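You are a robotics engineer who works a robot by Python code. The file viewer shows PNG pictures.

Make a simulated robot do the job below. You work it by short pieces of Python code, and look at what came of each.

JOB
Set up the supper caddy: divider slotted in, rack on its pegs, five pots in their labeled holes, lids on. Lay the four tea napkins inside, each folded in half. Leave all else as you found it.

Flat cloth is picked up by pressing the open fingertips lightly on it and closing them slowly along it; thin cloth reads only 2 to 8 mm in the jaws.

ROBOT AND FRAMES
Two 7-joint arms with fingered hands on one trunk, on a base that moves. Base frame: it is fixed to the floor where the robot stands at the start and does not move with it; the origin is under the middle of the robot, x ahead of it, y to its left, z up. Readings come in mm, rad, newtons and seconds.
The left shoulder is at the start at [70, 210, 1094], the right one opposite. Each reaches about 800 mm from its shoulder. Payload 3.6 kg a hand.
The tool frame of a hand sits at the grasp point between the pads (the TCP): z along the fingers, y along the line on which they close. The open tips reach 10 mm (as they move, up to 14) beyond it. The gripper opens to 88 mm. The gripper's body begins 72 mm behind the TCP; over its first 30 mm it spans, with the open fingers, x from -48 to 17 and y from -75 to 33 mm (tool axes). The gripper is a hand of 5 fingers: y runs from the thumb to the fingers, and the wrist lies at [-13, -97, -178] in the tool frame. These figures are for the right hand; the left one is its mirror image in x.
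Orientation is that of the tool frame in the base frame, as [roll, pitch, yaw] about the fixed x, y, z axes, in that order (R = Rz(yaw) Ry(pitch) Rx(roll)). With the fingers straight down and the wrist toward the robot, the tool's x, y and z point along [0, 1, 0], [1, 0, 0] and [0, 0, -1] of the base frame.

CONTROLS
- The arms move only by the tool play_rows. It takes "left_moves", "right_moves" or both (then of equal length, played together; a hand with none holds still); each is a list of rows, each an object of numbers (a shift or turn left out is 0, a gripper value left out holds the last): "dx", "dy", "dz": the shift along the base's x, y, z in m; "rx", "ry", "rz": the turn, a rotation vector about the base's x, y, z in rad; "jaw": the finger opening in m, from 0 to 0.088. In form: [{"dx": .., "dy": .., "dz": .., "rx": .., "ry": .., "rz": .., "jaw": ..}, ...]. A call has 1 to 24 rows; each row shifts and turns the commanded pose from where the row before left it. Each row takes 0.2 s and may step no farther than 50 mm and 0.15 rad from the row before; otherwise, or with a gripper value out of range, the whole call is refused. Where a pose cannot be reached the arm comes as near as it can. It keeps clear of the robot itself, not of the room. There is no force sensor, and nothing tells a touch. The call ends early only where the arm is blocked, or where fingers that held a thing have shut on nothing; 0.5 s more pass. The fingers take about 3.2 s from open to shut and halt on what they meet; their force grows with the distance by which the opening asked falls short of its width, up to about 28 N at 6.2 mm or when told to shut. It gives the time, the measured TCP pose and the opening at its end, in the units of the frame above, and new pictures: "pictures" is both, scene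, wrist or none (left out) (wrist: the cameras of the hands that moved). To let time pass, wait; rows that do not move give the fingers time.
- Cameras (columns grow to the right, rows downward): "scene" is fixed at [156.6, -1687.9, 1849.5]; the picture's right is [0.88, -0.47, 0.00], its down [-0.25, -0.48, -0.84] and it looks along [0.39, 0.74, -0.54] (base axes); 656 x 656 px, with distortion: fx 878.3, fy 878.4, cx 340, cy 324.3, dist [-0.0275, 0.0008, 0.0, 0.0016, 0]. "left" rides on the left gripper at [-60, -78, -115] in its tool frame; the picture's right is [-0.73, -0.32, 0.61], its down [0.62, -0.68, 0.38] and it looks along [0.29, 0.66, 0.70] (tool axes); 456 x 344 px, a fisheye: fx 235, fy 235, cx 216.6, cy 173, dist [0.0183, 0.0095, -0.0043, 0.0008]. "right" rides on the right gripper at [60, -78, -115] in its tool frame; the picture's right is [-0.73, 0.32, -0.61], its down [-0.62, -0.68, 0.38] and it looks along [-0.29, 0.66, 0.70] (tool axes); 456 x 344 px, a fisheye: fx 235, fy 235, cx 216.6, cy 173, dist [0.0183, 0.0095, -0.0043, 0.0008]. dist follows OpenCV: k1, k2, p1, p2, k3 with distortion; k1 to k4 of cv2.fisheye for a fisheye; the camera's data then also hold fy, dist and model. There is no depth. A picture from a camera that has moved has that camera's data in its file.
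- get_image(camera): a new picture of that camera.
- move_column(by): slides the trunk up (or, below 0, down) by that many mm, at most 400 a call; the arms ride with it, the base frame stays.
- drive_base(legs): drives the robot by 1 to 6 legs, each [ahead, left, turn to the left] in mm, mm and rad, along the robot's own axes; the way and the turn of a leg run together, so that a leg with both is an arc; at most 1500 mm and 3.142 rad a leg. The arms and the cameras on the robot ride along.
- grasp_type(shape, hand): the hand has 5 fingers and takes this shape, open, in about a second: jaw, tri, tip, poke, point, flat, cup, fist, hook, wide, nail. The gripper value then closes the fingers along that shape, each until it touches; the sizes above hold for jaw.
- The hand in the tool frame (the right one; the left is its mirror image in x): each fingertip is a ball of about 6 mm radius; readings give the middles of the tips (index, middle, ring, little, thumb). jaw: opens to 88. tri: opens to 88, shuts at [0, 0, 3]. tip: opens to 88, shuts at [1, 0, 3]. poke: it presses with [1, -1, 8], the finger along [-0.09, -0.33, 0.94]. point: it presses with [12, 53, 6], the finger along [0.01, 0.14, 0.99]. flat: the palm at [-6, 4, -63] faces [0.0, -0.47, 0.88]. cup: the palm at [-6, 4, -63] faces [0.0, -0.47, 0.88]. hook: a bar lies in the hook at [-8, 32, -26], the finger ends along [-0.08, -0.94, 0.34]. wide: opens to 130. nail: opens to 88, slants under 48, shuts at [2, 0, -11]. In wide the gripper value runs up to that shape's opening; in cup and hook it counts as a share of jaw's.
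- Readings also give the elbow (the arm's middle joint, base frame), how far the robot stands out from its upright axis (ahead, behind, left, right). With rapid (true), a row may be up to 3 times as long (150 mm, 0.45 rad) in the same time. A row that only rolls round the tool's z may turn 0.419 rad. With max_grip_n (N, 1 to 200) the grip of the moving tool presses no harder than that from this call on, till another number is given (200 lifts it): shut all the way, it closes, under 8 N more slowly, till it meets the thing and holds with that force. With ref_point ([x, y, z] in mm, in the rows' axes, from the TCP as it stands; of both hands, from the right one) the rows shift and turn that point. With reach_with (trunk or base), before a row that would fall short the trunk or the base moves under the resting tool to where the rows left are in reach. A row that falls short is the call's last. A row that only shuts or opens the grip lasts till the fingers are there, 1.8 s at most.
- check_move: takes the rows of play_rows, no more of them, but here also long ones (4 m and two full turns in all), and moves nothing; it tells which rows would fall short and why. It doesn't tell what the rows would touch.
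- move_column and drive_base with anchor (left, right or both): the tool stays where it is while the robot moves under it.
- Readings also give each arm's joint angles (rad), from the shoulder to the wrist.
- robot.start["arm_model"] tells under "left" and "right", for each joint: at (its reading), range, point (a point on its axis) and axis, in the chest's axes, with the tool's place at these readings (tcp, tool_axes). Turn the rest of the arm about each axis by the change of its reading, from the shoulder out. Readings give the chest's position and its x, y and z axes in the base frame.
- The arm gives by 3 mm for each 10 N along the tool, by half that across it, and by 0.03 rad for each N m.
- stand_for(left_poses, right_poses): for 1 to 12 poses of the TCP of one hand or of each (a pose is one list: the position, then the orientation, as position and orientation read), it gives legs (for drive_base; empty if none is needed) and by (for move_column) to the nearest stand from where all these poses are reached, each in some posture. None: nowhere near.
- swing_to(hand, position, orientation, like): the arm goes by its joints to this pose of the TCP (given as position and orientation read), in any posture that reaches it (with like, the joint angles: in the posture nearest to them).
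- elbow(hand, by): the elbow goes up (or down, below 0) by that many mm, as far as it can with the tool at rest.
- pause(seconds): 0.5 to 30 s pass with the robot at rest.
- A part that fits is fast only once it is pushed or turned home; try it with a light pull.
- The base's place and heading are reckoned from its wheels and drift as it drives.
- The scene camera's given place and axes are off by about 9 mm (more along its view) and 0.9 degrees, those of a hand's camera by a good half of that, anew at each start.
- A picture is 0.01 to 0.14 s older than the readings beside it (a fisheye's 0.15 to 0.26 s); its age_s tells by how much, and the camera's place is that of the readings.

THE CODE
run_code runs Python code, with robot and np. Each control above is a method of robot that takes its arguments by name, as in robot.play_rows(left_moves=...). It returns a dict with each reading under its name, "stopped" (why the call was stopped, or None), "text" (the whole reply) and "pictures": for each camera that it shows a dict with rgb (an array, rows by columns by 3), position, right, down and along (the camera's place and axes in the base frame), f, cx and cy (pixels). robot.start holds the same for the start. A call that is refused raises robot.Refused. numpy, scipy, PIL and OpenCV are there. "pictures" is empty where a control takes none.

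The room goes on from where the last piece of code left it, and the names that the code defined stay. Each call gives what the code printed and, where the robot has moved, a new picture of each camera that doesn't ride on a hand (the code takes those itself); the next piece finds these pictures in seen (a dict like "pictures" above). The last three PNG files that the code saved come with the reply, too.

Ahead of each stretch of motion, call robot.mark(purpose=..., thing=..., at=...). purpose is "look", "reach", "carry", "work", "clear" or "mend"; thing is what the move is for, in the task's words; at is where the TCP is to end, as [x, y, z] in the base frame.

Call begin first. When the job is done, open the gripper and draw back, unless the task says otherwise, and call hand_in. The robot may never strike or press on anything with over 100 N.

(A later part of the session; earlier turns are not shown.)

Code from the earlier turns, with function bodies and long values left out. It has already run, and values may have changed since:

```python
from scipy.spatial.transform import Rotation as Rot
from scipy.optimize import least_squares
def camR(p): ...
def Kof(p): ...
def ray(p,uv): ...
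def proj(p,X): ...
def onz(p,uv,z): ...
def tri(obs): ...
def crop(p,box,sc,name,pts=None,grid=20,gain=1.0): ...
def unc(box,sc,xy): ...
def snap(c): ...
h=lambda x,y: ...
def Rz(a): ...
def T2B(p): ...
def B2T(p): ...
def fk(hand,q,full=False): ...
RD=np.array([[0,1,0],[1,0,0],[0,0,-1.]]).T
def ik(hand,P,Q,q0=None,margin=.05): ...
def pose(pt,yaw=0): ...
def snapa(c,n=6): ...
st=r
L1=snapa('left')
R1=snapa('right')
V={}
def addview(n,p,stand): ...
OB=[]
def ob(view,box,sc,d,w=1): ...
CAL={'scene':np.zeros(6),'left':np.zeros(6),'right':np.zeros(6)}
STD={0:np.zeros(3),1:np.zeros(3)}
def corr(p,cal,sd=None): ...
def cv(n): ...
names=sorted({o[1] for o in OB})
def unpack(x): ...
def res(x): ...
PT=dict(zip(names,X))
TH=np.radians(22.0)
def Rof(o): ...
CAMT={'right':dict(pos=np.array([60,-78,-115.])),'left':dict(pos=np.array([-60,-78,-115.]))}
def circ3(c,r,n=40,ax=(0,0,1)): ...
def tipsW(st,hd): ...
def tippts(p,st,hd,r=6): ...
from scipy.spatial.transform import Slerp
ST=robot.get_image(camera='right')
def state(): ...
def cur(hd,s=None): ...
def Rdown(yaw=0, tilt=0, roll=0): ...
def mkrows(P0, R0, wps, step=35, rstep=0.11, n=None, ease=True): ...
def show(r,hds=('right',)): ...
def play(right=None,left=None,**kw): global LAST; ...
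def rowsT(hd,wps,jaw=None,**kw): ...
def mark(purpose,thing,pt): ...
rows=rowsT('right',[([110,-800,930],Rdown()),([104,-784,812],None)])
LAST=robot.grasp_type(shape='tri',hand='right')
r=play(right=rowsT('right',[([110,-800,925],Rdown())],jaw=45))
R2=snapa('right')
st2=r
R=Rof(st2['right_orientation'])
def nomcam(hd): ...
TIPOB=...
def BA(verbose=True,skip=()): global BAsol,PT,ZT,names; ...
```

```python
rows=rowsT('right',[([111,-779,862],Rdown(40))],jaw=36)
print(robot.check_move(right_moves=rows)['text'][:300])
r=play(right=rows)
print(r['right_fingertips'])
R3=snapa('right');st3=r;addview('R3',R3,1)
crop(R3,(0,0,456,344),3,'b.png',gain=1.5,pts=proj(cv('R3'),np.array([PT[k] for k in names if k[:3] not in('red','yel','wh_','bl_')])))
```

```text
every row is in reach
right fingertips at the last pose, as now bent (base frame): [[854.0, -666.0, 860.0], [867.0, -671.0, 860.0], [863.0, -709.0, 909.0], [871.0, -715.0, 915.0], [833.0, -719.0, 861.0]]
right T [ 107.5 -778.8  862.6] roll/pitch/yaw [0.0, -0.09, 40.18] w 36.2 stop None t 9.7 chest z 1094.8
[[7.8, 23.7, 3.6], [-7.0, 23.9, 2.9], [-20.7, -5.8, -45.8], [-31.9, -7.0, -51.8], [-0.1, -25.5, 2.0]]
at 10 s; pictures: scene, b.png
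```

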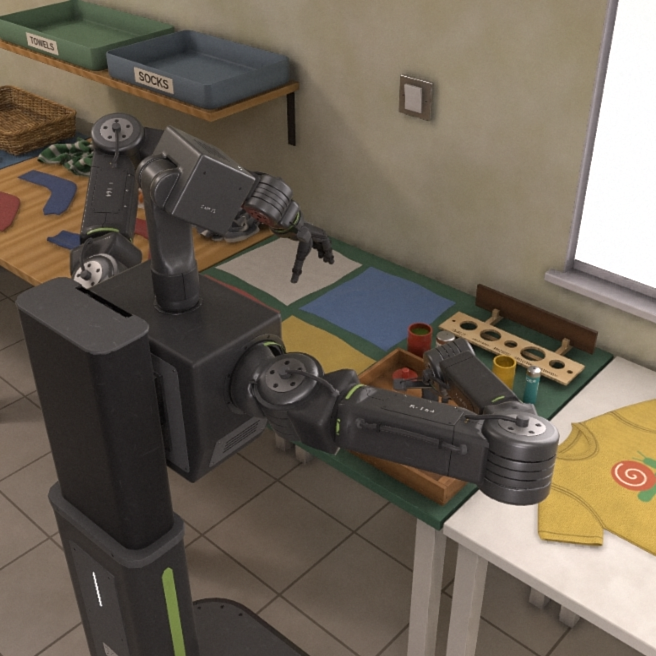

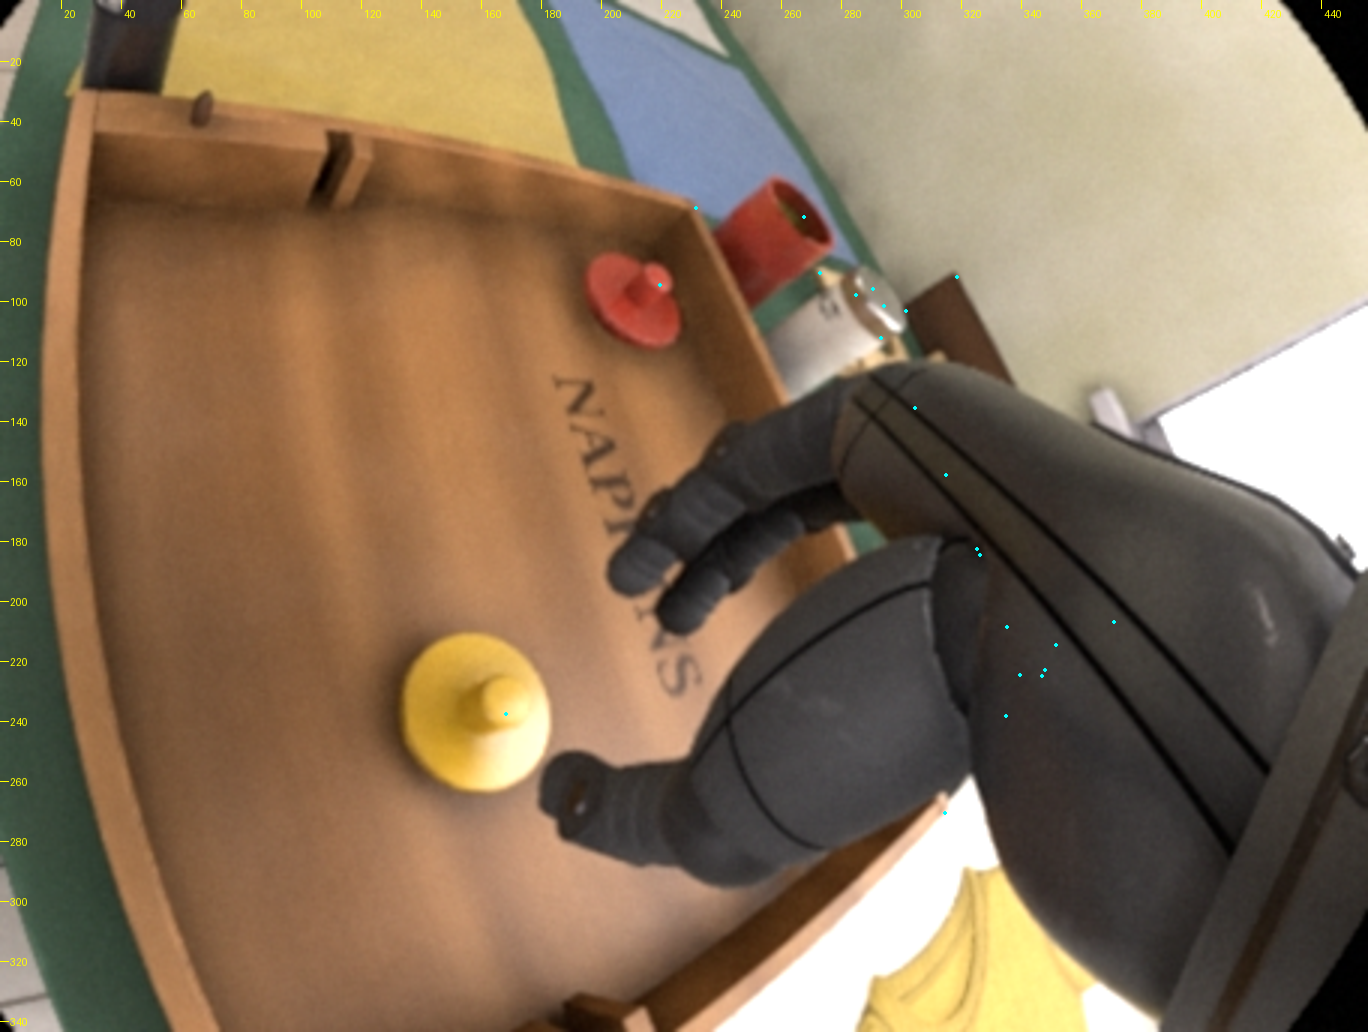

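```python
ob('R3',(0,0),3,dict(knobY=(505,698),knobR=(657,277),c_fl=(693,203),potR=(802,211),salt=(877,299),dv_tl=(956,272),rk_nl=(817,267),wh_fr=(729,57),c_nl=(77,89),slotL=(340,133)))
ob('S0',(285,365),12,dict(c_nl=(277,557),slotL=(703,312)))
TIPALL=TIPOB+[('right',np.array(st3['right_fingertips'][0]),unc((0,0),3,(633,570)),1.2),('right',np.array(st3['right_fingertips'][1]),unc((0,0),3,(682,609)),1.2),('right',np.array(st3['right_fingertips'][4]),unc((0,0),3,(570,787)),2)]
TIPOB=[]
BA()
for hd,t,uv,s_ in TIPALL: print(hd,t,uv,proj(corr(nomcam(hd),CAL[hd]),t)[0]-uv)
print(corr(nomcam('right'),CAL['right'])['position'])
```

```text
[ -7.8  -2.5 -10.5  14.9   5.2   1.1 -16.4  13.5   6.2  -1.   -2.4  -2.5   4.9  -2.   10.5   2.6   4.7  -5.3 -13.7  24.3   8.6 775. ] 0.7892087423262135
[4.6 5.2 5.2 2.2 2.9 2.3 3.9 2.6 4.3 2.5 3.2 2.6 3.6 2.2 4.  2.9 2.  2.1 2.3 2.8 2.9 6. ]
c_fl [ 284.4 -574.3  814.7] L1(0.1,0.4) R1(-0.2,-0.4) S0(0.1,-0.3) R2(0.6,1.3) R3(0.0,-0.1)
c_fr [ 280.8 -883.2  813.8] R1(-0.0,0.0) S0(0.0,-0.0)
c_nl [   7.6 -573.4  820.3] R3(-0.1,0.2) S0(-0.1,-0.9)
dv_bl [ 554.9 -587.   792.1] L1(-0.1,-0.1) R1(-0.2,-0.1) S0(-0.1,-0.1) R2(0.1,0.8)
dv_br [ 552.5 -875.9  793.4] R1(0.3,0.2) S0(-0.1,-1.2) R2(-0.7,0.4)
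dv_tl [ 561.2 -585.3  843.2] L1(0.2,0.1) R1(0.3,-0.0) S0(-0.2,-0.3) R3(-0.2,0.0)
dv_tr [ 559.1 -876.   841.6] R1(-0.0,-0.1) S0(0.0,0.1) R2(0.1,-0.0)
h1 [ 471.8 -622.8  794.1] L1(-0.0,-0.1) R1(0.0,0.0) S0(-0.0,0.1)
h2 [ 471.7 -679.   793.8] L1(0.2,0.2) R1(0.3,-0.5) S0(-0.0,0.1) R2(-0.1,0.0)
h3 [ 471.4 -729.3  793.6] L1(0.1,0.2) R1(0.1,-0.0) S0(-0.1,0.1) R2(0.2,-0.1)
h4 [ 469.9 -783.1  793.8] L1(0.2,0.2) R1(0.3,-0.7) S0(-0.0,0.2)
h5 [ 469.8 -839.2  793.4] L1(0.2,0.3) R1(0.1,-0.5) S0(0.1,0.0) R2(0.1,0.1)
knobR [ 236.3 -627.1  810.1] L1(0.0,0.1) R1(-0.2,-0.5) S0(-0.0,0.1) R2(0.3,0.2) R3(-0.0,0.1)
knobY [ 106.9 -775.4  811.4] R1(-0.4,0.1) S0(0.2,0.4) R2(0.5,-0.1) R3(-0.1,-0.2)
pegR [  47.1 -868.5  825.3] R1(-1.6,0.3) S0(-0.0,0.4) R2(0.5,-0.8)
phL [ 466.3 -587.9  794.6] L1(0.0,0.1) R1(-0.2,-0.1) S0(0.1,-0.2) R2(0.1,0.3)
phR [ 464.2 -871.5  792.4] R1(0.1,-0.1) S0(-0.1,0.1)
potR [ 331.2 -591.8  844.3] L1(-0.2,-0.4) R1(-0.3,-0.1) S0(-0.4,-0.2) R2(0.5,0.5) R3(-0.4,0.0)
potY [ 347.6 -785.   843.4] L1(0.0,-0.1) R1(-0.2,-0.1) S0(0.3,0.2) R2(0.0,-0.1)
rk_fl [ 506.  -575.   793.4] L1(-0.1,-0.1) R1(-0.2,-0.3) S0(0.0,-0.1) R2(0.0,0.7)
rk_fr [ 502.5 -885.4  792.5] R1(0.1,-0.1) S0(-0.0,0.1)
rk_nl [ 427.  -575.3  794.5] L1(0.1,0.2) R1(0.0,-0.3) S0(0.1,0.1) R3(0.1,0.0)
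rk_nr [ 424.9 -885.1  790.5] R1(-0.1,0.1) S0(0.1,-0.1)
salt [ 324.2 -660.9  861.4] L1(0.1,0.4) R1(0.1,-0.3) S0(0.4,0.0) R2(-0.4,0.4) R3(0.9,-0.3)
slotL [  98.5 -582.9  818.6] R3(-0.1,0.2) S0(-0.0,-0.8)
slotR [  97.8 -869.4  814.9] R1(0.2,-0.0) S0(-0.3,-0.0)
teal [ 349.2 -848.4  852.6] R1(-0.2,-0.4) S0(0.1,0.2) R2(0.2,0.2)
[]
right [ 7.1 27.9  2.8] [212.8 184.2] [-1.2  0.3]
right [-6.9 29.4  2.9] [228.8 197.2] [-1.6 -2. ]
right [  0.4 -28.8   2. ] [186.2 268.2] [ 0.7 -2.6]
right [ 4.7 49.   2.4] [225. 164.] [-0.9  1.4]
right [-8.5 50.6  2. ] [239.5 176. ] [-1.7 -1.1]
right [-22.4  49.9  -0.2] [255.  185.5] [-2.8  0.2]
right [ -0.4 -49.8   0.9] [172. 305.] [ 1.8 -4. ]
left [-4.5 48.9  1.7] [210.5 154. ] [13.3 -8. ]
left [ 9.3 50.3  2.7] [197. 166.] [13.7 -8.7]
left [  0.1 -49.6   0.8] [262. 285.] [ 20.4 -15.3]
right [ 7.8 23.7  3.6] [210.5 189.5] [-2.5 -0.7]
right [-7.  23.9  2.9] [226.8 202.5] [-1.9 -1.2]
right [ -0.1 -25.5   2. ] [189.5 261.8] [ 0.3 -0.9]
[  54.7  -68.1 -111.4]
at 10 s; pictures: none, as the robot has not moved
```

```python
VE={}
def cv(n):
    v=V[n];return corr(v['p'],CAL[v['cam']]+VE.get(n,0),STD[v['stand']] if v['stand'] is not None else None)
FLAT=('red','yel','wh_','bl_')
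def BA(verbose=True,tipw=1,only=None):
    global PT,names,ZT,BAsol
    cnt={}
    for o in OB: cnt[o[1]]=cnt.get(o[1],0)+1
    names=sorted(k for k in cnt if cnt[k]>1)
    X0=np.array([PT[k] if k in PT else tri([(cv(o[0]),o[2]) for o in OB if o[1]==k])[0] for k in names])
    flat=[i for i,k in enumerate(names) if k[:3] in FLAT]
    sk=[k for k in STD if k!=1];ns=18+3*len(sk)
    byv={n:[q for q in OB if q[0]==n and q[1] in names] for n in V}
    byv={n:([names.index(q[1]) for q in o],np.array([q[2] for q in o]),np.array([q[3] for q in o])[:,None]) for n,o in byv.items() if o}
    hv=[n for n in byv if V[n]['cam']!='scene'];nv=ns+1+6*len(hv)
    sc=np.array([1,1,1,.001,.001,.001])
    def unpack(x):
        for i,c in enumerate(CAL): CAL[c]=x[6*i:6*i+6]*sc
        for i,k in enumerate(sk): STD[k]=x[18+3*i:21+3*i]*[1,1,.001]
        for i,n in enumerate(hv): VE[n]=x[ns+1+6*i:ns+7+6*i]*sc
        return x[ns],x[nv:].reshape(-1,3)
    NC={h_:nomcam(h_) for h_ in('left','right')}
    def res(x):
        z0,X=unpack(x);r=[]
        for n,(ix,uv,w) in byv.items(): r.append(((proj(cv(n),X[ix])-uv)*w).ravel()/.35)
        for hd,t,uv,s_ in TIPOB: r.append((proj(corr(NC[hd],CAL[hd]),t)[0]-uv)/s_*tipw)
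        r+= [x[0:3]/[7,7,16],x[3:6]/10,x[6:9]/[4,4,10],x[9:12]/6,x[12:15]/[4,4,10],x[15:18]/6,x[18:ns]/20,(X[flat,2]-z0)/.7,(X-X0).ravel()/300,(x[ns+1:nv].reshape(-1,6)/[.6,.6,.6,2,2,2]).ravel()]
        for fn in EXTRA: r.append(np.atleast_1d(fn(dict(zip(names,X)),z0)))
        return np.concatenate(r)
    x0=np.r_[np.concatenate([CAL[c]/sc for c in CAL]),np.concatenate([STD[k]/[1,1,.001] for k in sk]),775,np.concatenate([VE.get(n,np.zeros(6))/sc for n in hv]),X0.ravel()]
    sol=least_squares(res,x0,loss='soft_l1',max_nfev=40);BAsol=sol
    ZT,X=unpack(sol.x);PT.update(zip(names,X));J=sol.jac
    print(sol.x[:ns+1],np.sqrt(np.mean(sol.fun**2)));print(np.sqrt(np.diag(np.linalg.inv(J.T@J)))[:ns+1])
    print({n:(VE[n]/sc).round(1).tolist() for n in hv})
    if verbose:
        for k in names:
            if k[:3] in FLAT or (only and not k.startswith(only)): continue
            print(k,B2T(PT[k]),' '.join('%s(%.1f,%.1f)'%(o[0],*(proj(cv(o[0]),PT[k])[0]-o[2])) for o in OB if o[1]==k))
        print([ (proj(corr(NC[hd],CAL[hd]),t)[0]-uv).round(1).tolist() for hd,t,uv,s_ in TIPOB])
def level(keys,s=.5):
    def f(P,z0):
        z=np.array([P[k][2] for k in keys if k in P]);return (z-z.mean())/s
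    return f
EXTRA=[level(['c_fl','c_fr','c_nl','c_nr']),level(['h1','h2','h3','h4','h5','phL','phR','rk_fl','rk_fr','rk_nl','rk_nr']),level(['dv_tl','dv_tr']),level(['knobR','knobY'])]
TIPOB=[(a,b,c,d*1.5) for a,b,c,d in TIPALL]
BA()
crop(R3,(120,195,200,275),12,'a.png',gain=1.3,grid=10)
```

```text
[ -5.   -2.1  10.   17.2   4.6   4.6  -6.    7.4   7.4   1.6   0.8   1.5   3.1  -1.8  14.3   3.4  -1.    0.5  -9.8  16.1   6.7 776. ] 0.7256347097757052
[4.7 3.4 8.  1.8 2.9 2.1 1.1 1.2 2.4 2.8 2.9 2.6 0.6 0.7 2.1 2.7 2.4 2.5 3.1 3.9 3.1 3. ]
{'L0': [0.1, -0.3, 0.2, 0.7, -0.4, 0.1], 'R0': [-0.2, -0.0, -0.5, -0.6, 1.8, -0.1], 'L1': [-0.3, 2.8, -0.2, -0.0, 0.6, 0.0], 'R1': [-0.8, -0.1, -1.4, 0.2, 0.6, -1.4], 'R2': [0.7, 0.1, 1.0, 1.1, -1.1, 0.7], 'R3': [0.6, 1.8, 0.4, 0.8, -2.3, 0.6]}
c_fl [ 281.6 -580.3  814.9] L1(0.1,0.4) R1(-0.2,-0.2) S0(0.2,-0.3) R2(0.5,0.6) R3(0.1,-0.3)
c_fr [ 279.3 -883.8  815. ] R1(0.0,0.1) S0(-0.0,-0.3)
c_nl [  10.8 -576.4  815.5] R3(0.1,0.3) S0(-0.4,-0.1)
dv_bl [ 549.2 -591.7  791.9] L1(-0.2,-0.2) R1(-0.2,0.0) S0(-0.1,0.0) R2(0.1,0.3)
dv_br [ 547.5 -876.4  795. ] R1(0.3,0.2) S0(-0.1,-1.5) R2(-0.6,0.3)
dv_tl [ 554.8 -589.8  842.8] L1(0.1,-0.0) R1(0.3,-0.0) S0(-0.3,-0.2) R3(-0.6,0.3)
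dv_tr [ 553.6 -876.3  842.5] R1(-0.1,0.0) S0(-0.0,-0.0) R2(0.2,-0.0)
h1 [ 467.2 -627.   794.1] L1(-0.2,-0.1) R1(-0.0,0.2) S0(-0.0,0.2)
h2 [ 467.1 -682.6  793.9] L1(0.2,0.0) R1(0.3,-0.2) S0(-0.0,0.2) R2(-0.1,-0.2)
h3 [ 467.1 -732.   794. ] L1(-0.0,0.0) R1(0.1,0.2) S0(-0.1,0.1) R2(0.1,-0.3)
h4 [ 466.1 -784.9  794. ] L1(0.1,0.0) R1(0.1,-0.5) S0(-0.0,0.3)
h5 [ 466.2 -840.3  794. ] L1(0.2,-0.0) R1(0.0,-0.3) S0(0.1,0.0) R2(-0.1,0.0)
knobR [ 234.5 -632.3  810.5] L1(0.1,0.1) R1(-0.2,-0.1) S0(0.1,0.1) R2(0.1,-0.1) R3(0.2,-0.0)
knobY [ 108.3 -777.4  811. ] R1(0.0,-0.1) S0(0.2,0.3) R2(-0.2,0.0) R3(0.0,0.0)
pegR [  49.3 -869.6  825.5] R1(-1.0,0.0) S0(0.1,0.3) R2(0.3,-0.1)
phL [ 461.8 -592.9  794.1] L1(-0.1,0.1) R1(-0.1,0.2) S0(0.2,0.0) R2(0.1,-0.1)
phR [ 460.1 -872.3  793.9] R1(0.1,0.1) S0(-0.1,-0.1)
potR [ 327.7 -597.1  843.9] L1(-0.2,-0.3) R1(-0.3,0.3) S0(-0.3,0.0) R2(0.5,-0.1) R3(-0.2,0.1)
potY [ 345.1 -786.6  843.3] L1(-0.1,-0.3) R1(-0.3,0.1) S0(0.2,0.2) R2(-0.0,-0.1)
rk_fl [ 500.1 -580.2  793.8] L1(-0.0,-0.3) R1(-0.3,-0.2) S0(-0.0,0.0) R2(0.1,0.1)
rk_fr [ 498.1 -885.9  794. ] R1(0.0,0.1) S0(-0.0,-0.1)
rk_nl [ 422.9 -580.5  794.4] L1(-0.1,0.2) R1(0.0,-0.2) S0(0.2,0.2) R3(-0.3,0.2)
rk_nr [ 419.8 -885.9  793.8] R1(0.1,0.3) S0(-0.1,-0.6)
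salt [ 320.9 -664.8  861.1] L1(0.0,0.3) R1(0.1,0.0) S0(0.3,0.1) R2(-0.3,-0.0) R3(1.1,-0.2)
slotL [ 100.6 -586.6  815.4] R3(-0.1,0.1) S0(-0.0,-0.4)
slotR [  98.8 -870.2  815.2] R1(0.2,-0.0) S0(-0.5,-0.0)
teal [ 347.4 -849.2  852.4] R1(-0.2,-0.3) S0(0.1,0.1) R2(0.1,0.2)
[[-0.1, -0.1], [-0.3, -2.0], [1.2, -0.6], [0.4, 0.7], [-0.2, -1.5], [-1.1, 0.1], [2.0, -0.9], [-0.0, -0.6], [0.7, -1.5], [0.5, -2.8], [-1.5, -1.0], [-0.6, -1.1], [1.0, 0.9]]
at 10 s; pictures: a.png
```

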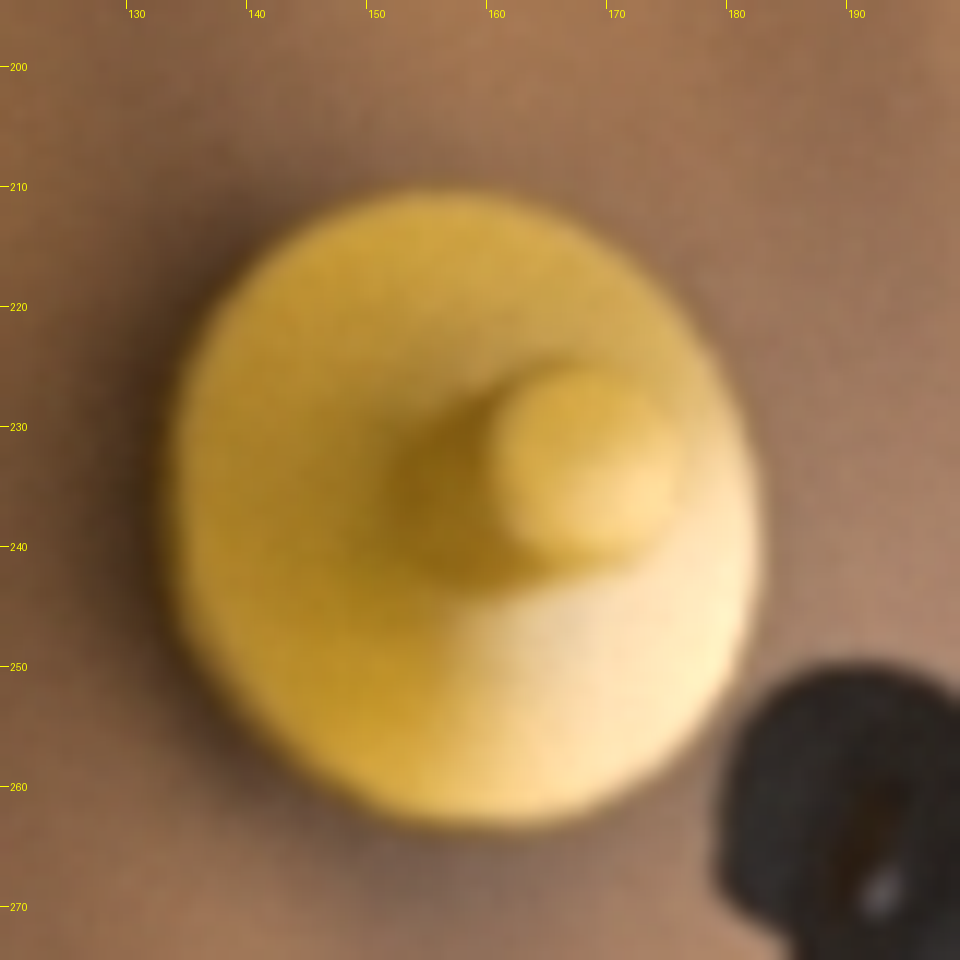

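```python
r=play(right=rowsT('right',[([108.3,-777.4,808.5],Rdown(40))],step=25))
R4=snapa('right');st4=r;addview('R4',R4,1);print(r['right_fingertips'])
kp=PT['knobY']
crop(R4,(140,160,280,300),7,'a.png',gain=1.5,grid=10,pts=np.vstack([proj(cv('R4'),circ3(kp,6.4,20)),tippts(cv('R4'),r,'right')]))
crop(R4,(0,0,456,344),3,'b.png',gain=1.5)
```

```text
right T [ 108.1 -777.1  808.9] roll/pitch/yaw [0.11, -0.09, 40.18] w 36.2 stop None t 10.9 chest z 1094.8
[[7.8, 23.7, 3.6], [-7.0, 23.9, 2.9], [-20.7, -5.8, -45.8], [-31.9, -7.0, -51.8], [-0.1, -25.5, 2.0]]
at 11 s; pictures: scene, a.png, b.png
```

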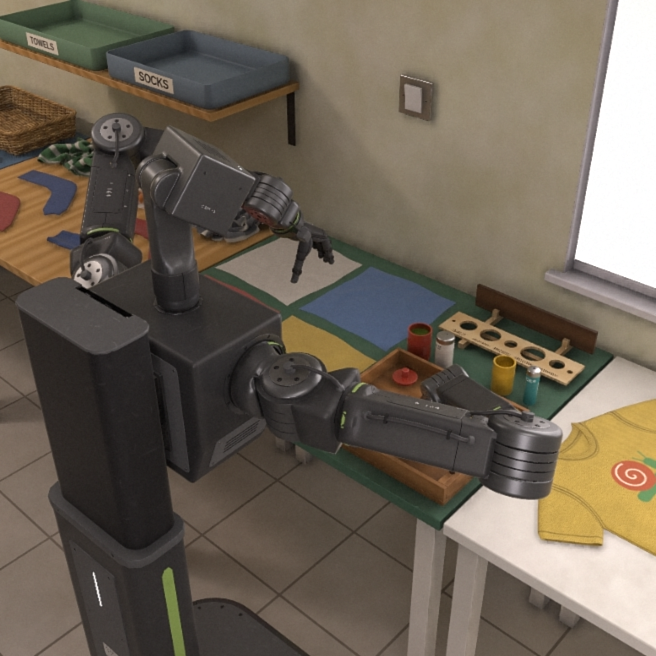

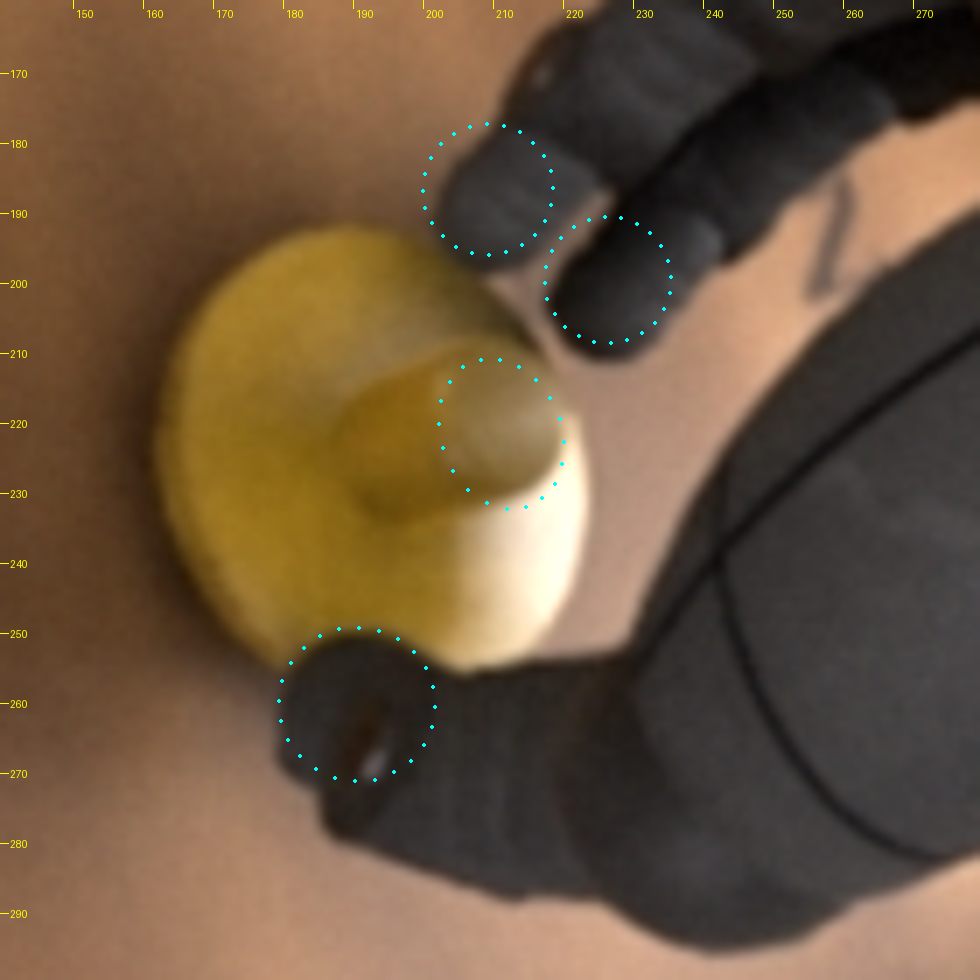

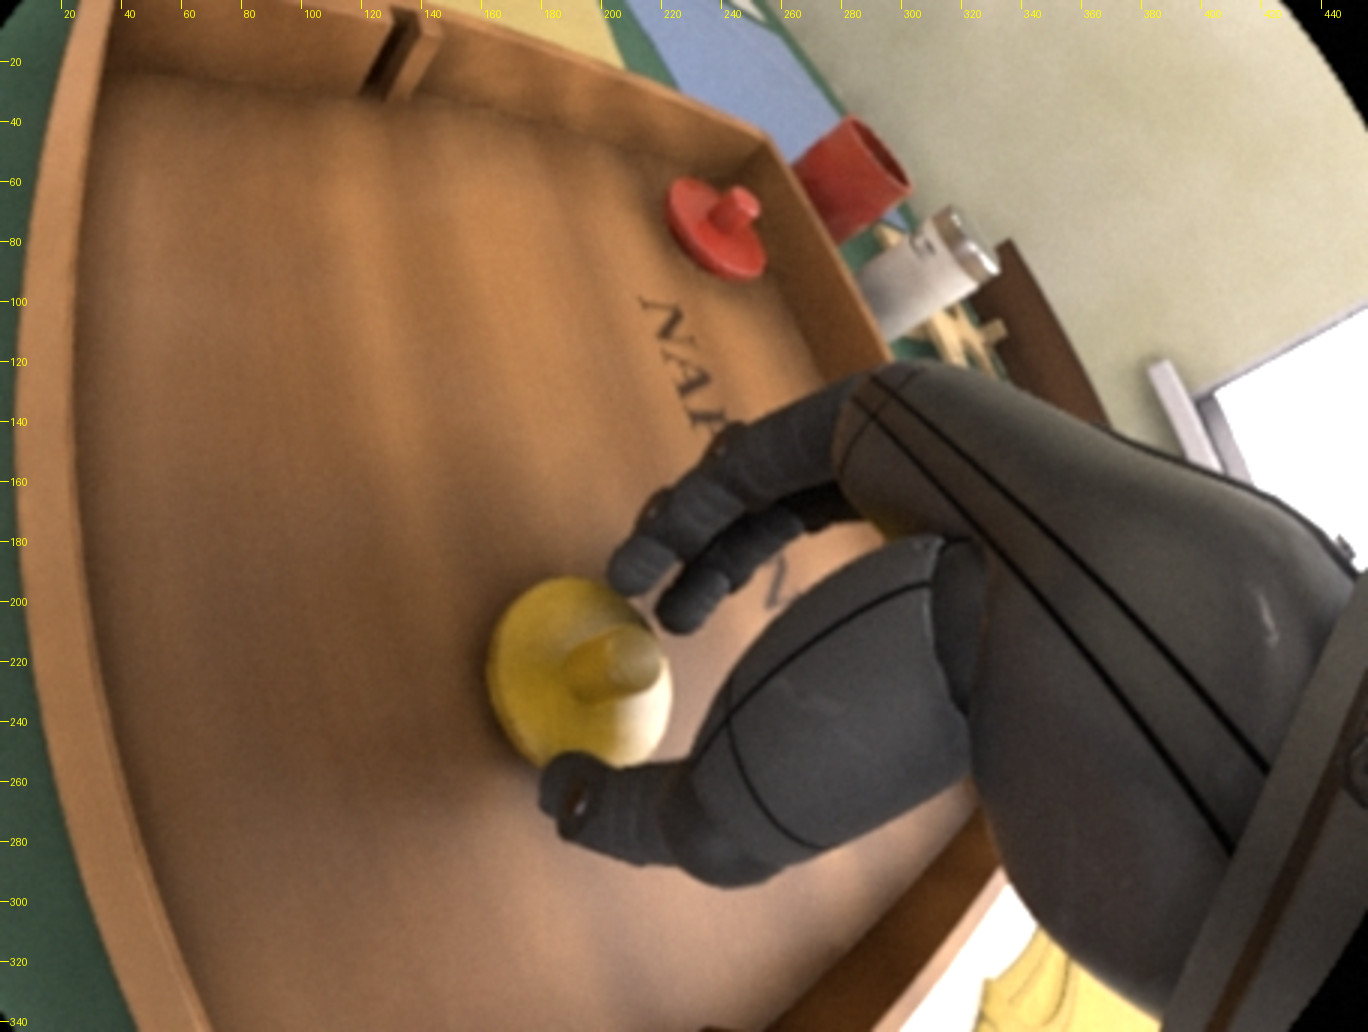

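```python
r=play(right=[{'jaw':0.0}],max_grip_n=10)
print(r['right_fingertips'])
R5=snapa('right');st5=r
crop(R5,(140,160,280,300),7,'a.png',gain=1.5,grid=10,pts=np.vstack([tippts(cv('R4'),r,'right')]))
```

```text
right T [ 107.7 -777.   810.1] roll/pitch/yaw [0.0, -0.09, 40.18] w 25.6 stop None t 12.3 chest z 1094.8
[[7.0, 17.6, 3.3], [-7.6, 17.4, 2.2], [-20.4, -6.1, -49.5], [-30.6, -5.7, -55.4], [0.2, -19.7, 2.5]]
at 12 s; pictures: scene, a.png
```

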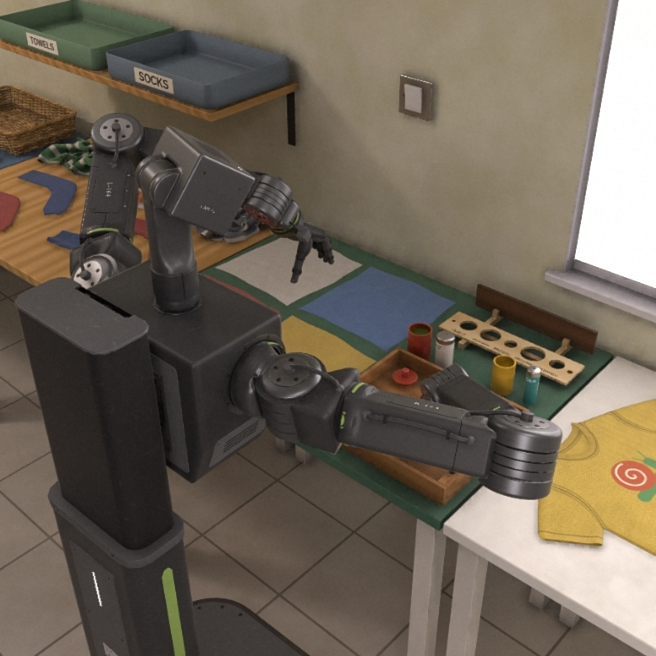

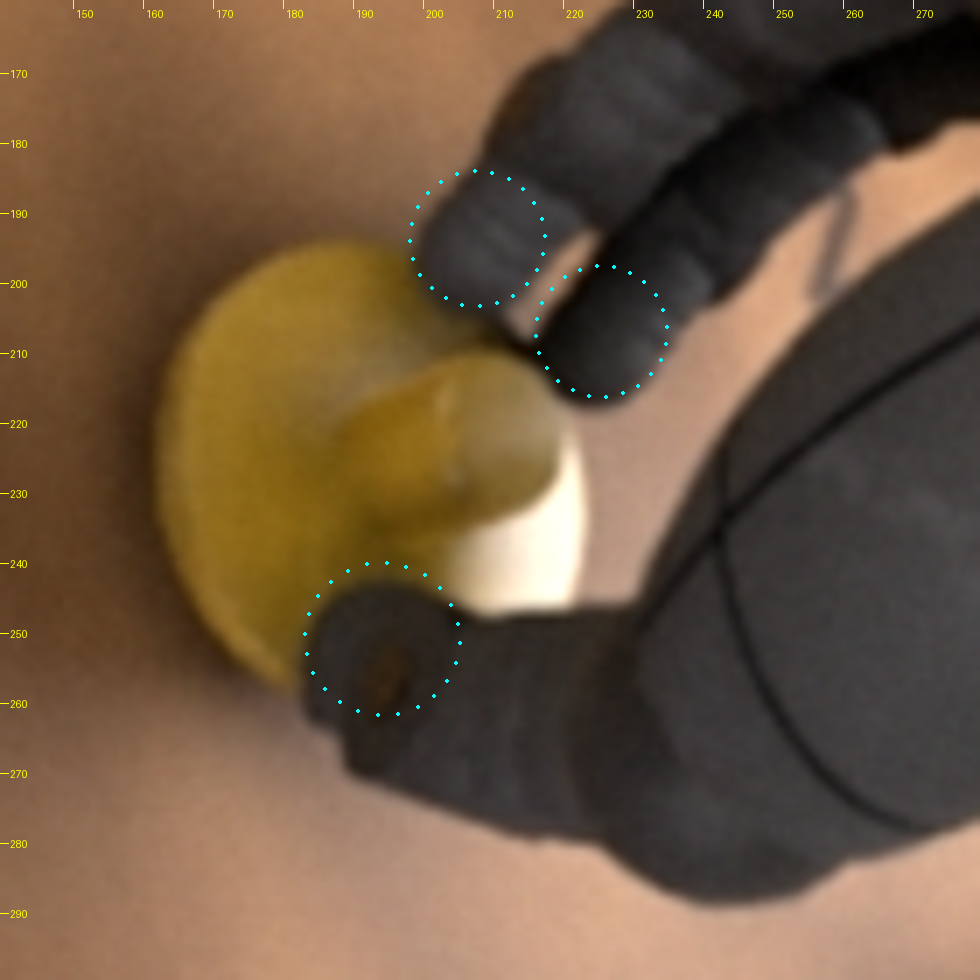

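```python
r=play(right=[{'dz':0.0035,'jaw':0.0},{'jaw':0.0},{'jaw':0.0}],max_grip_n=10)
print(r['right_fingertips'])
R5=snapa('right');st5=r;addview('R5',R5,1)
crop(R5,(140,160,280,300),7,'a.png',gain=1.5,grid=10,pts=np.vstack([tippts(cv('R5'),r,'right')]))
```

```text
right T [ 108.7 -777.3  812.7] roll/pitch/yaw [0.0, -0.09, 40.18] w 7.7 stop None t 13.6 chest z 1094.8
[[8.0, 9.4, 4.1], [-8.0, 10.8, 3.3], [-20.6, -6.3, -47.3], [-31.2, -7.6, -52.1], [0.1, -12.0, 3.5]]
at 14 s; pictures: scene, a.png
```

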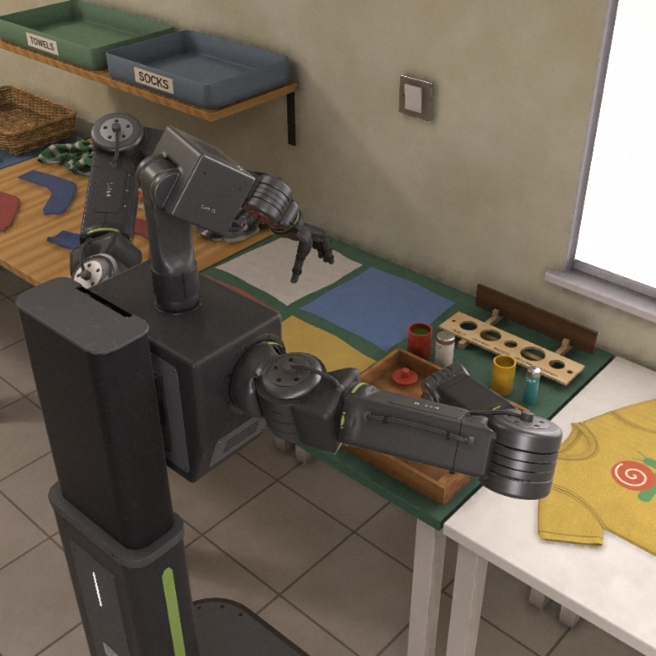

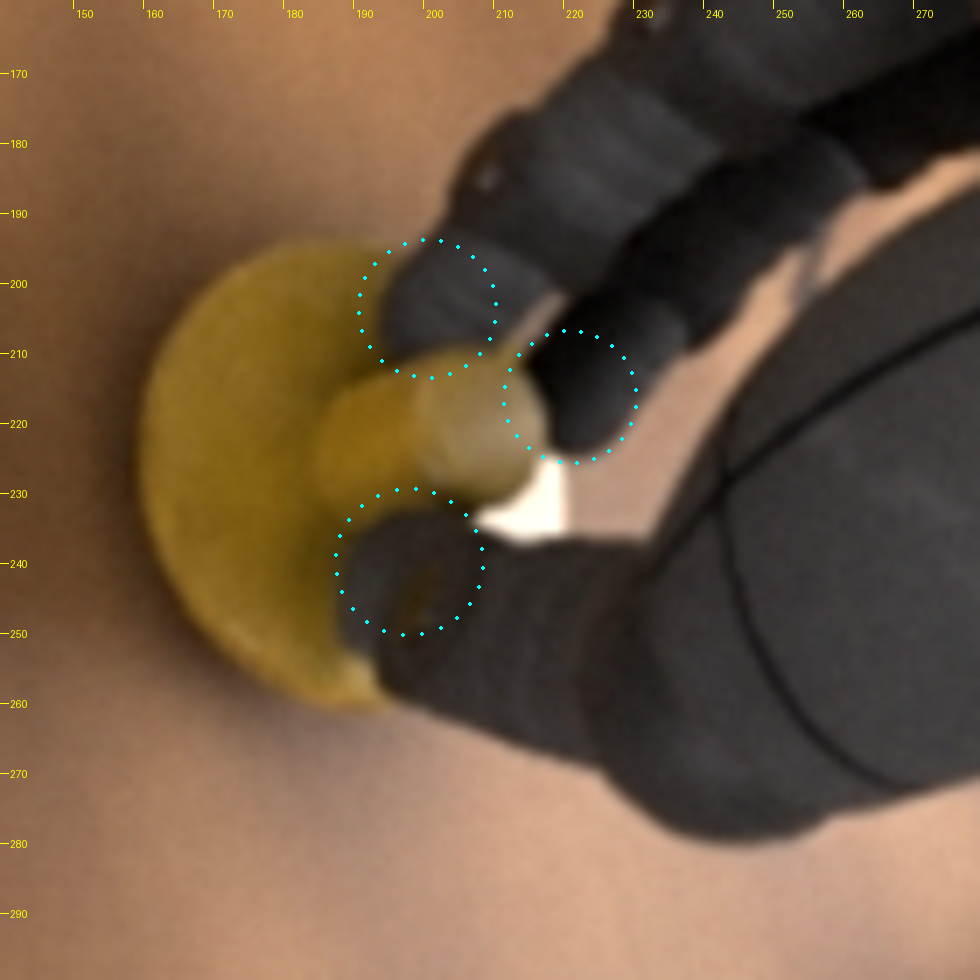

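```python
mark('carry','yellow lid, out of the way of the divider',[205,-785,812.5])
r=play(right=rowsT('right',[([112,-777.5,832],None),([200,-785,832],None),([205,-785,820],None),([205,-785,812.3],None)],step=25))
R6=snapa('right');st6=r;addview('R6',R6,1)
crop(R6,(0,0,456,344),3,'b.png',gain=1.5)
mark('clear','yellow lid',[230,-770,930])
r=play(right=[{'jaw':0.034}])
r=play(right=rowsT('right',[([205,-785,860],None),([240,-750,935],Rdown(0))]))
R7=snapa('right');st7=r;addview('R7',R7,1)
crop(R7,(0,0,456,344),3,'a.png',gain=1.5)
```

```text
right T [ 204.5 -785.2  815.3] roll/pitch/yaw [0.11, -0.21, 40.18] w 5.8 stop None t 15.5 chest z 1096.1
right T [ 204.8 -785.   811.7] roll/pitch/yaw [0.0, -0.09, 40.18] w 34.9 stop None t 17.1 chest z 1095.9
right T [ 240.1 -750.6  935.5] roll/pitch/yaw [-0.17, 0.03, -0.27] w 34.9 stop None t 19.7 chest z 1091.6
at 20 s; pictures: scene, b.png, a.png
```

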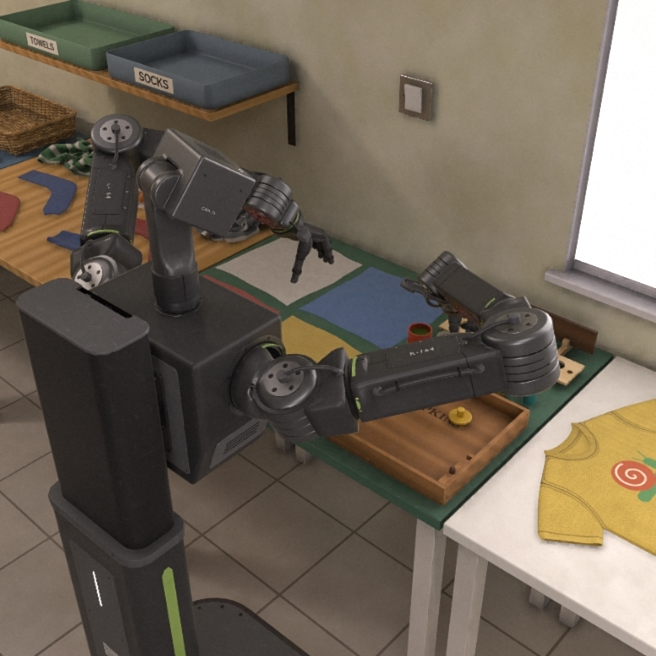

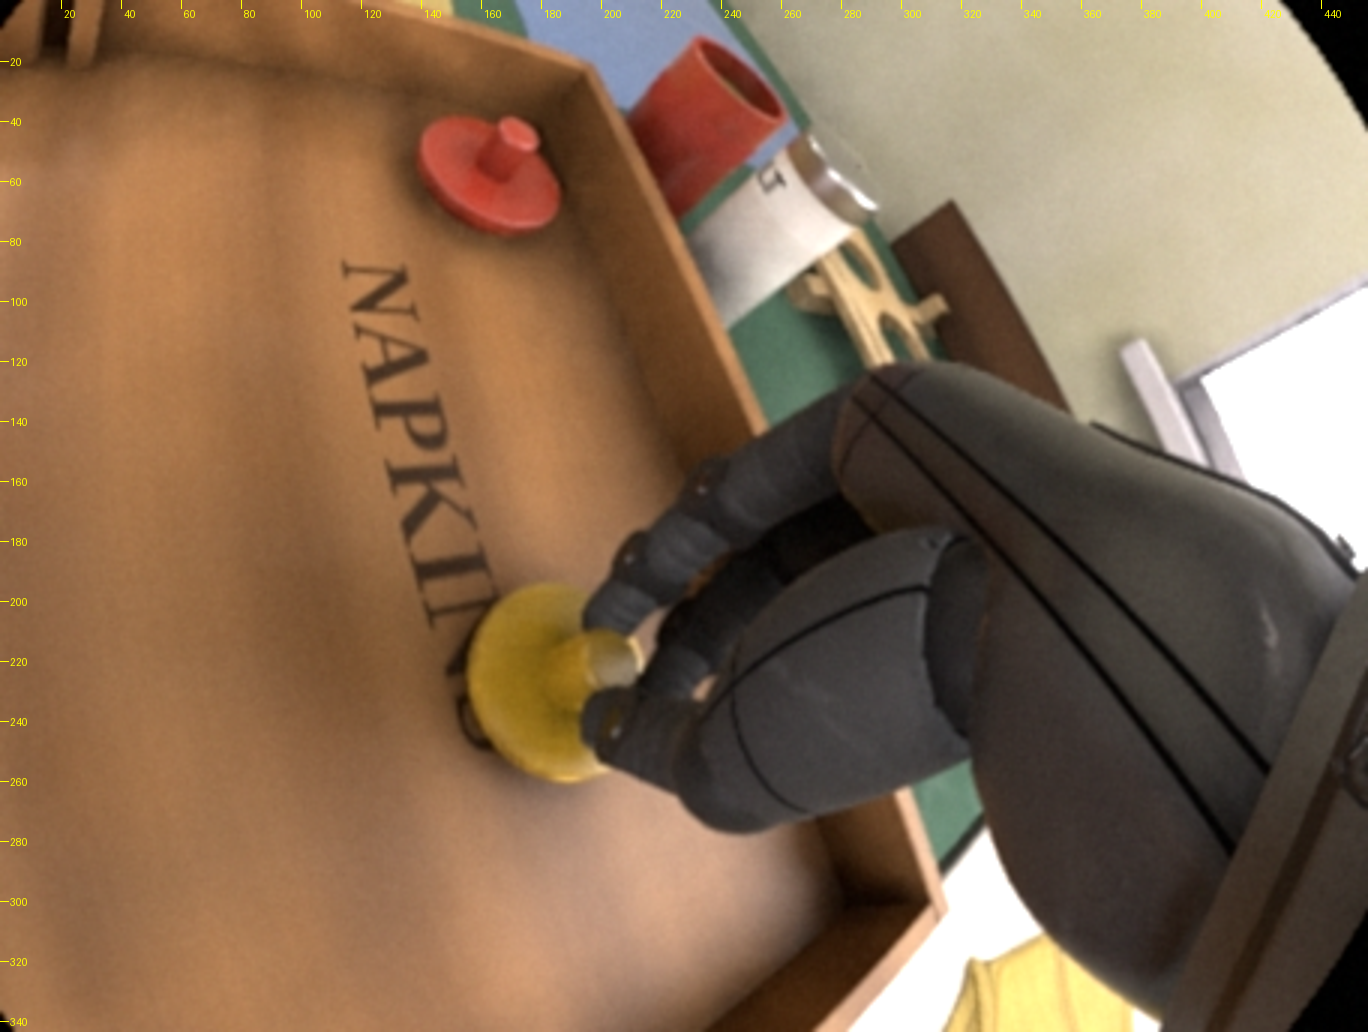

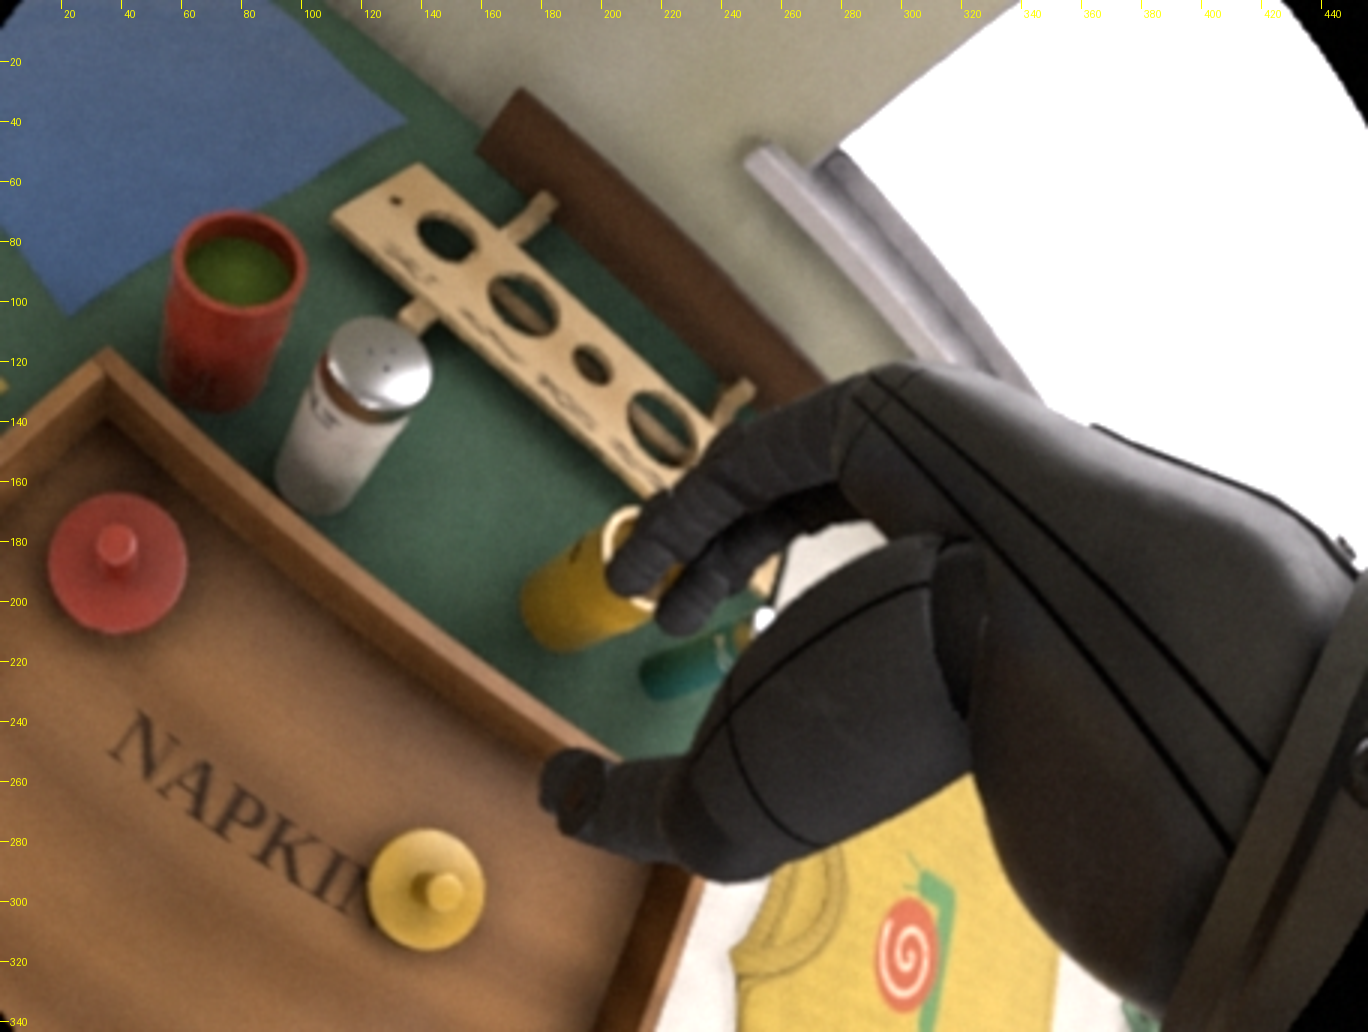

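```python
def reach(hd,pt,R,cu,cv_,cz,q0=None,hdg=0):
    Z=Rz(np.radians(hdg))
    P=Z.T@(np.array(pt,float)-[cu,cv_,cz]);Q=Z.T@Rz(-TH)@R
    q,e=ik(hd,P,Q,q0 if q0 is not None else LAST[hd+'_joint angles'],margin=.04)
    return q,e
for cu in [-200,-190]:
  for cz in [1040,1095,1200,1260,1300]:
    print(cu,cz,[(n,round(float(reach('right',p,Rdown(),cu,-565,cz)[1]),1)) for n,p in [('div',(554,-733,835)),('div+',(554,-733,880)),('slot',(100,-728,825)),('slot+',(100,-728,880)),('rack',(460,-733,800)),('peg',(49,-728,820)),('peg+',(49,-728,870)),('h1',(54,-622,850)),('h1+',(54,-622,920)),('h5',(54,-835,845)),('h5+',(54,-835,920)),('teal',(347,-849,840)),('pepper',(20,-555,840))]])
print(reach('right',(49,-728,820),Rdown(),-195,-565,1280))
```

```text
-200 1040 [('div', 0.0), ('div+', 0.0), ('slot', 80.6), ('slot+', 78.7), ('rack', 0.0), ('peg', 114.4), ('peg+', 113.4), ('h1', 60.6), ('h1+', 53.3), ('h5', 96.2), ('h5+', 101.3), ('teal', 0.0), ('pepper', 25.7)]
-200 1095 [('div', 0.0), ('div+', 0.0), ('slot', 70.8), ('slot+', 80.6), ('rack', 0.0), ('peg', 102.4), ('peg+', 113.9), ('h1', 54.3), ('h1+', 60.5), ('h5', 88.0), ('h5+', 96.0), ('teal', 0.0), ('pepper', 18.4)]
-200 1200 [('div', 15.3), ('div+', 5.1), ('slot', 26.4), ('slot+', 48.8), ('rack', 0.0), ('peg', 49.5), ('peg+', 74.3), ('h1', 14.6), ('h1+', 44.5), ('h5', 45.3), ('h5+', 78.0), ('teal', 0.0), ('pepper', 23.1)]
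-200 1260 [('div', 33.8), ('div+', 19.4), ('slot', 37.7), ('slot+', 27.4), ('rack', 0.0), ('peg', 53.0), ('peg+', 48.1), ('h1', 34.1), ('h1+', 16.9), ('h5', 8.4), ('h5+', 49.3), ('teal', 0.0), ('pepper', 25.8)]
-200 1300 [('div', 49.3), ('div+', 32.0), ('slot', 44.1), ('slot+', 35.1), ('rack', 0.0), ('peg', 56.9), ('peg+', 52.0), ('h1', 33.9), ('h1+', 26.3), ('h5', 12.7), ('h5+', 46.4), ('teal', 0.0), ('pepper', 34.9)]
-190 1040 [('div', 0.0), ('div+', 0.0), ('slot', 87.5), ('slot+', 85.3), ('rack', 0.0), ('peg', 120.6), ('peg+', 119.8), ('h1', 64.1), ('h1+', 56.8), ('h5', 101.3), ('h5+', 108.8), ('teal', 0.0), ('pepper', 27.3)]
-190 1095 [('div', 0.0), ('div+', 0.0), ('slot', 77.7), ('slot+', 87.5), ('rack', 0.0), ('peg', 107.8), ('peg+', 120.1), ('h1', 57.6), ('h1+', 64.0), ('h5', 92.4), ('h5+', 101.2), ('teal', 0.0), ('pepper', 22.0)]
-190 1200 [('div', 7.4), ('div+', 0.0), ('slot', 30.3), ('slot+', 55.4), ('rack', 0.0), ('peg', 54.7), ('peg+', 80.2), ('h1', 17.2), ('h1+', 47.6), ('h5', 48.6), ('h5+', 82.0), ('teal', 0.0), ('pepper', 27.5)]
-190 1260 [('div', 25.8), ('div+', 11.5), ('slot', 40.1), ('slot+', 30.6), ('rack', 0.0), ('peg', 56.5), ('peg+', 52.8), ('h1', 37.8), ('h1+', 20.8), ('h5', 8.7), ('h5+', 52.8), ('teal', 0.0), ('pepper', 29.8)]
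-190 1300 [('div', 41.3), ('div+', 24.0), ('slot', 46.0), ('slot+', 37.6), ('rack', 0.0), ('peg', 59.8), ('peg+', 55.5), ('h1', 38.0), ('h1+', 27.5), ('h5', 13.1), ('h5+', 48.8), ('teal', 0.0), ('pepper', 37.9)]
(array([ 1.3,  0.5, -2.5,  2.3, -2.8,  1.4, -0.8]), np.float64(56.62148501223049))
at 20 s; pictures: none, as the robot has not moved
```

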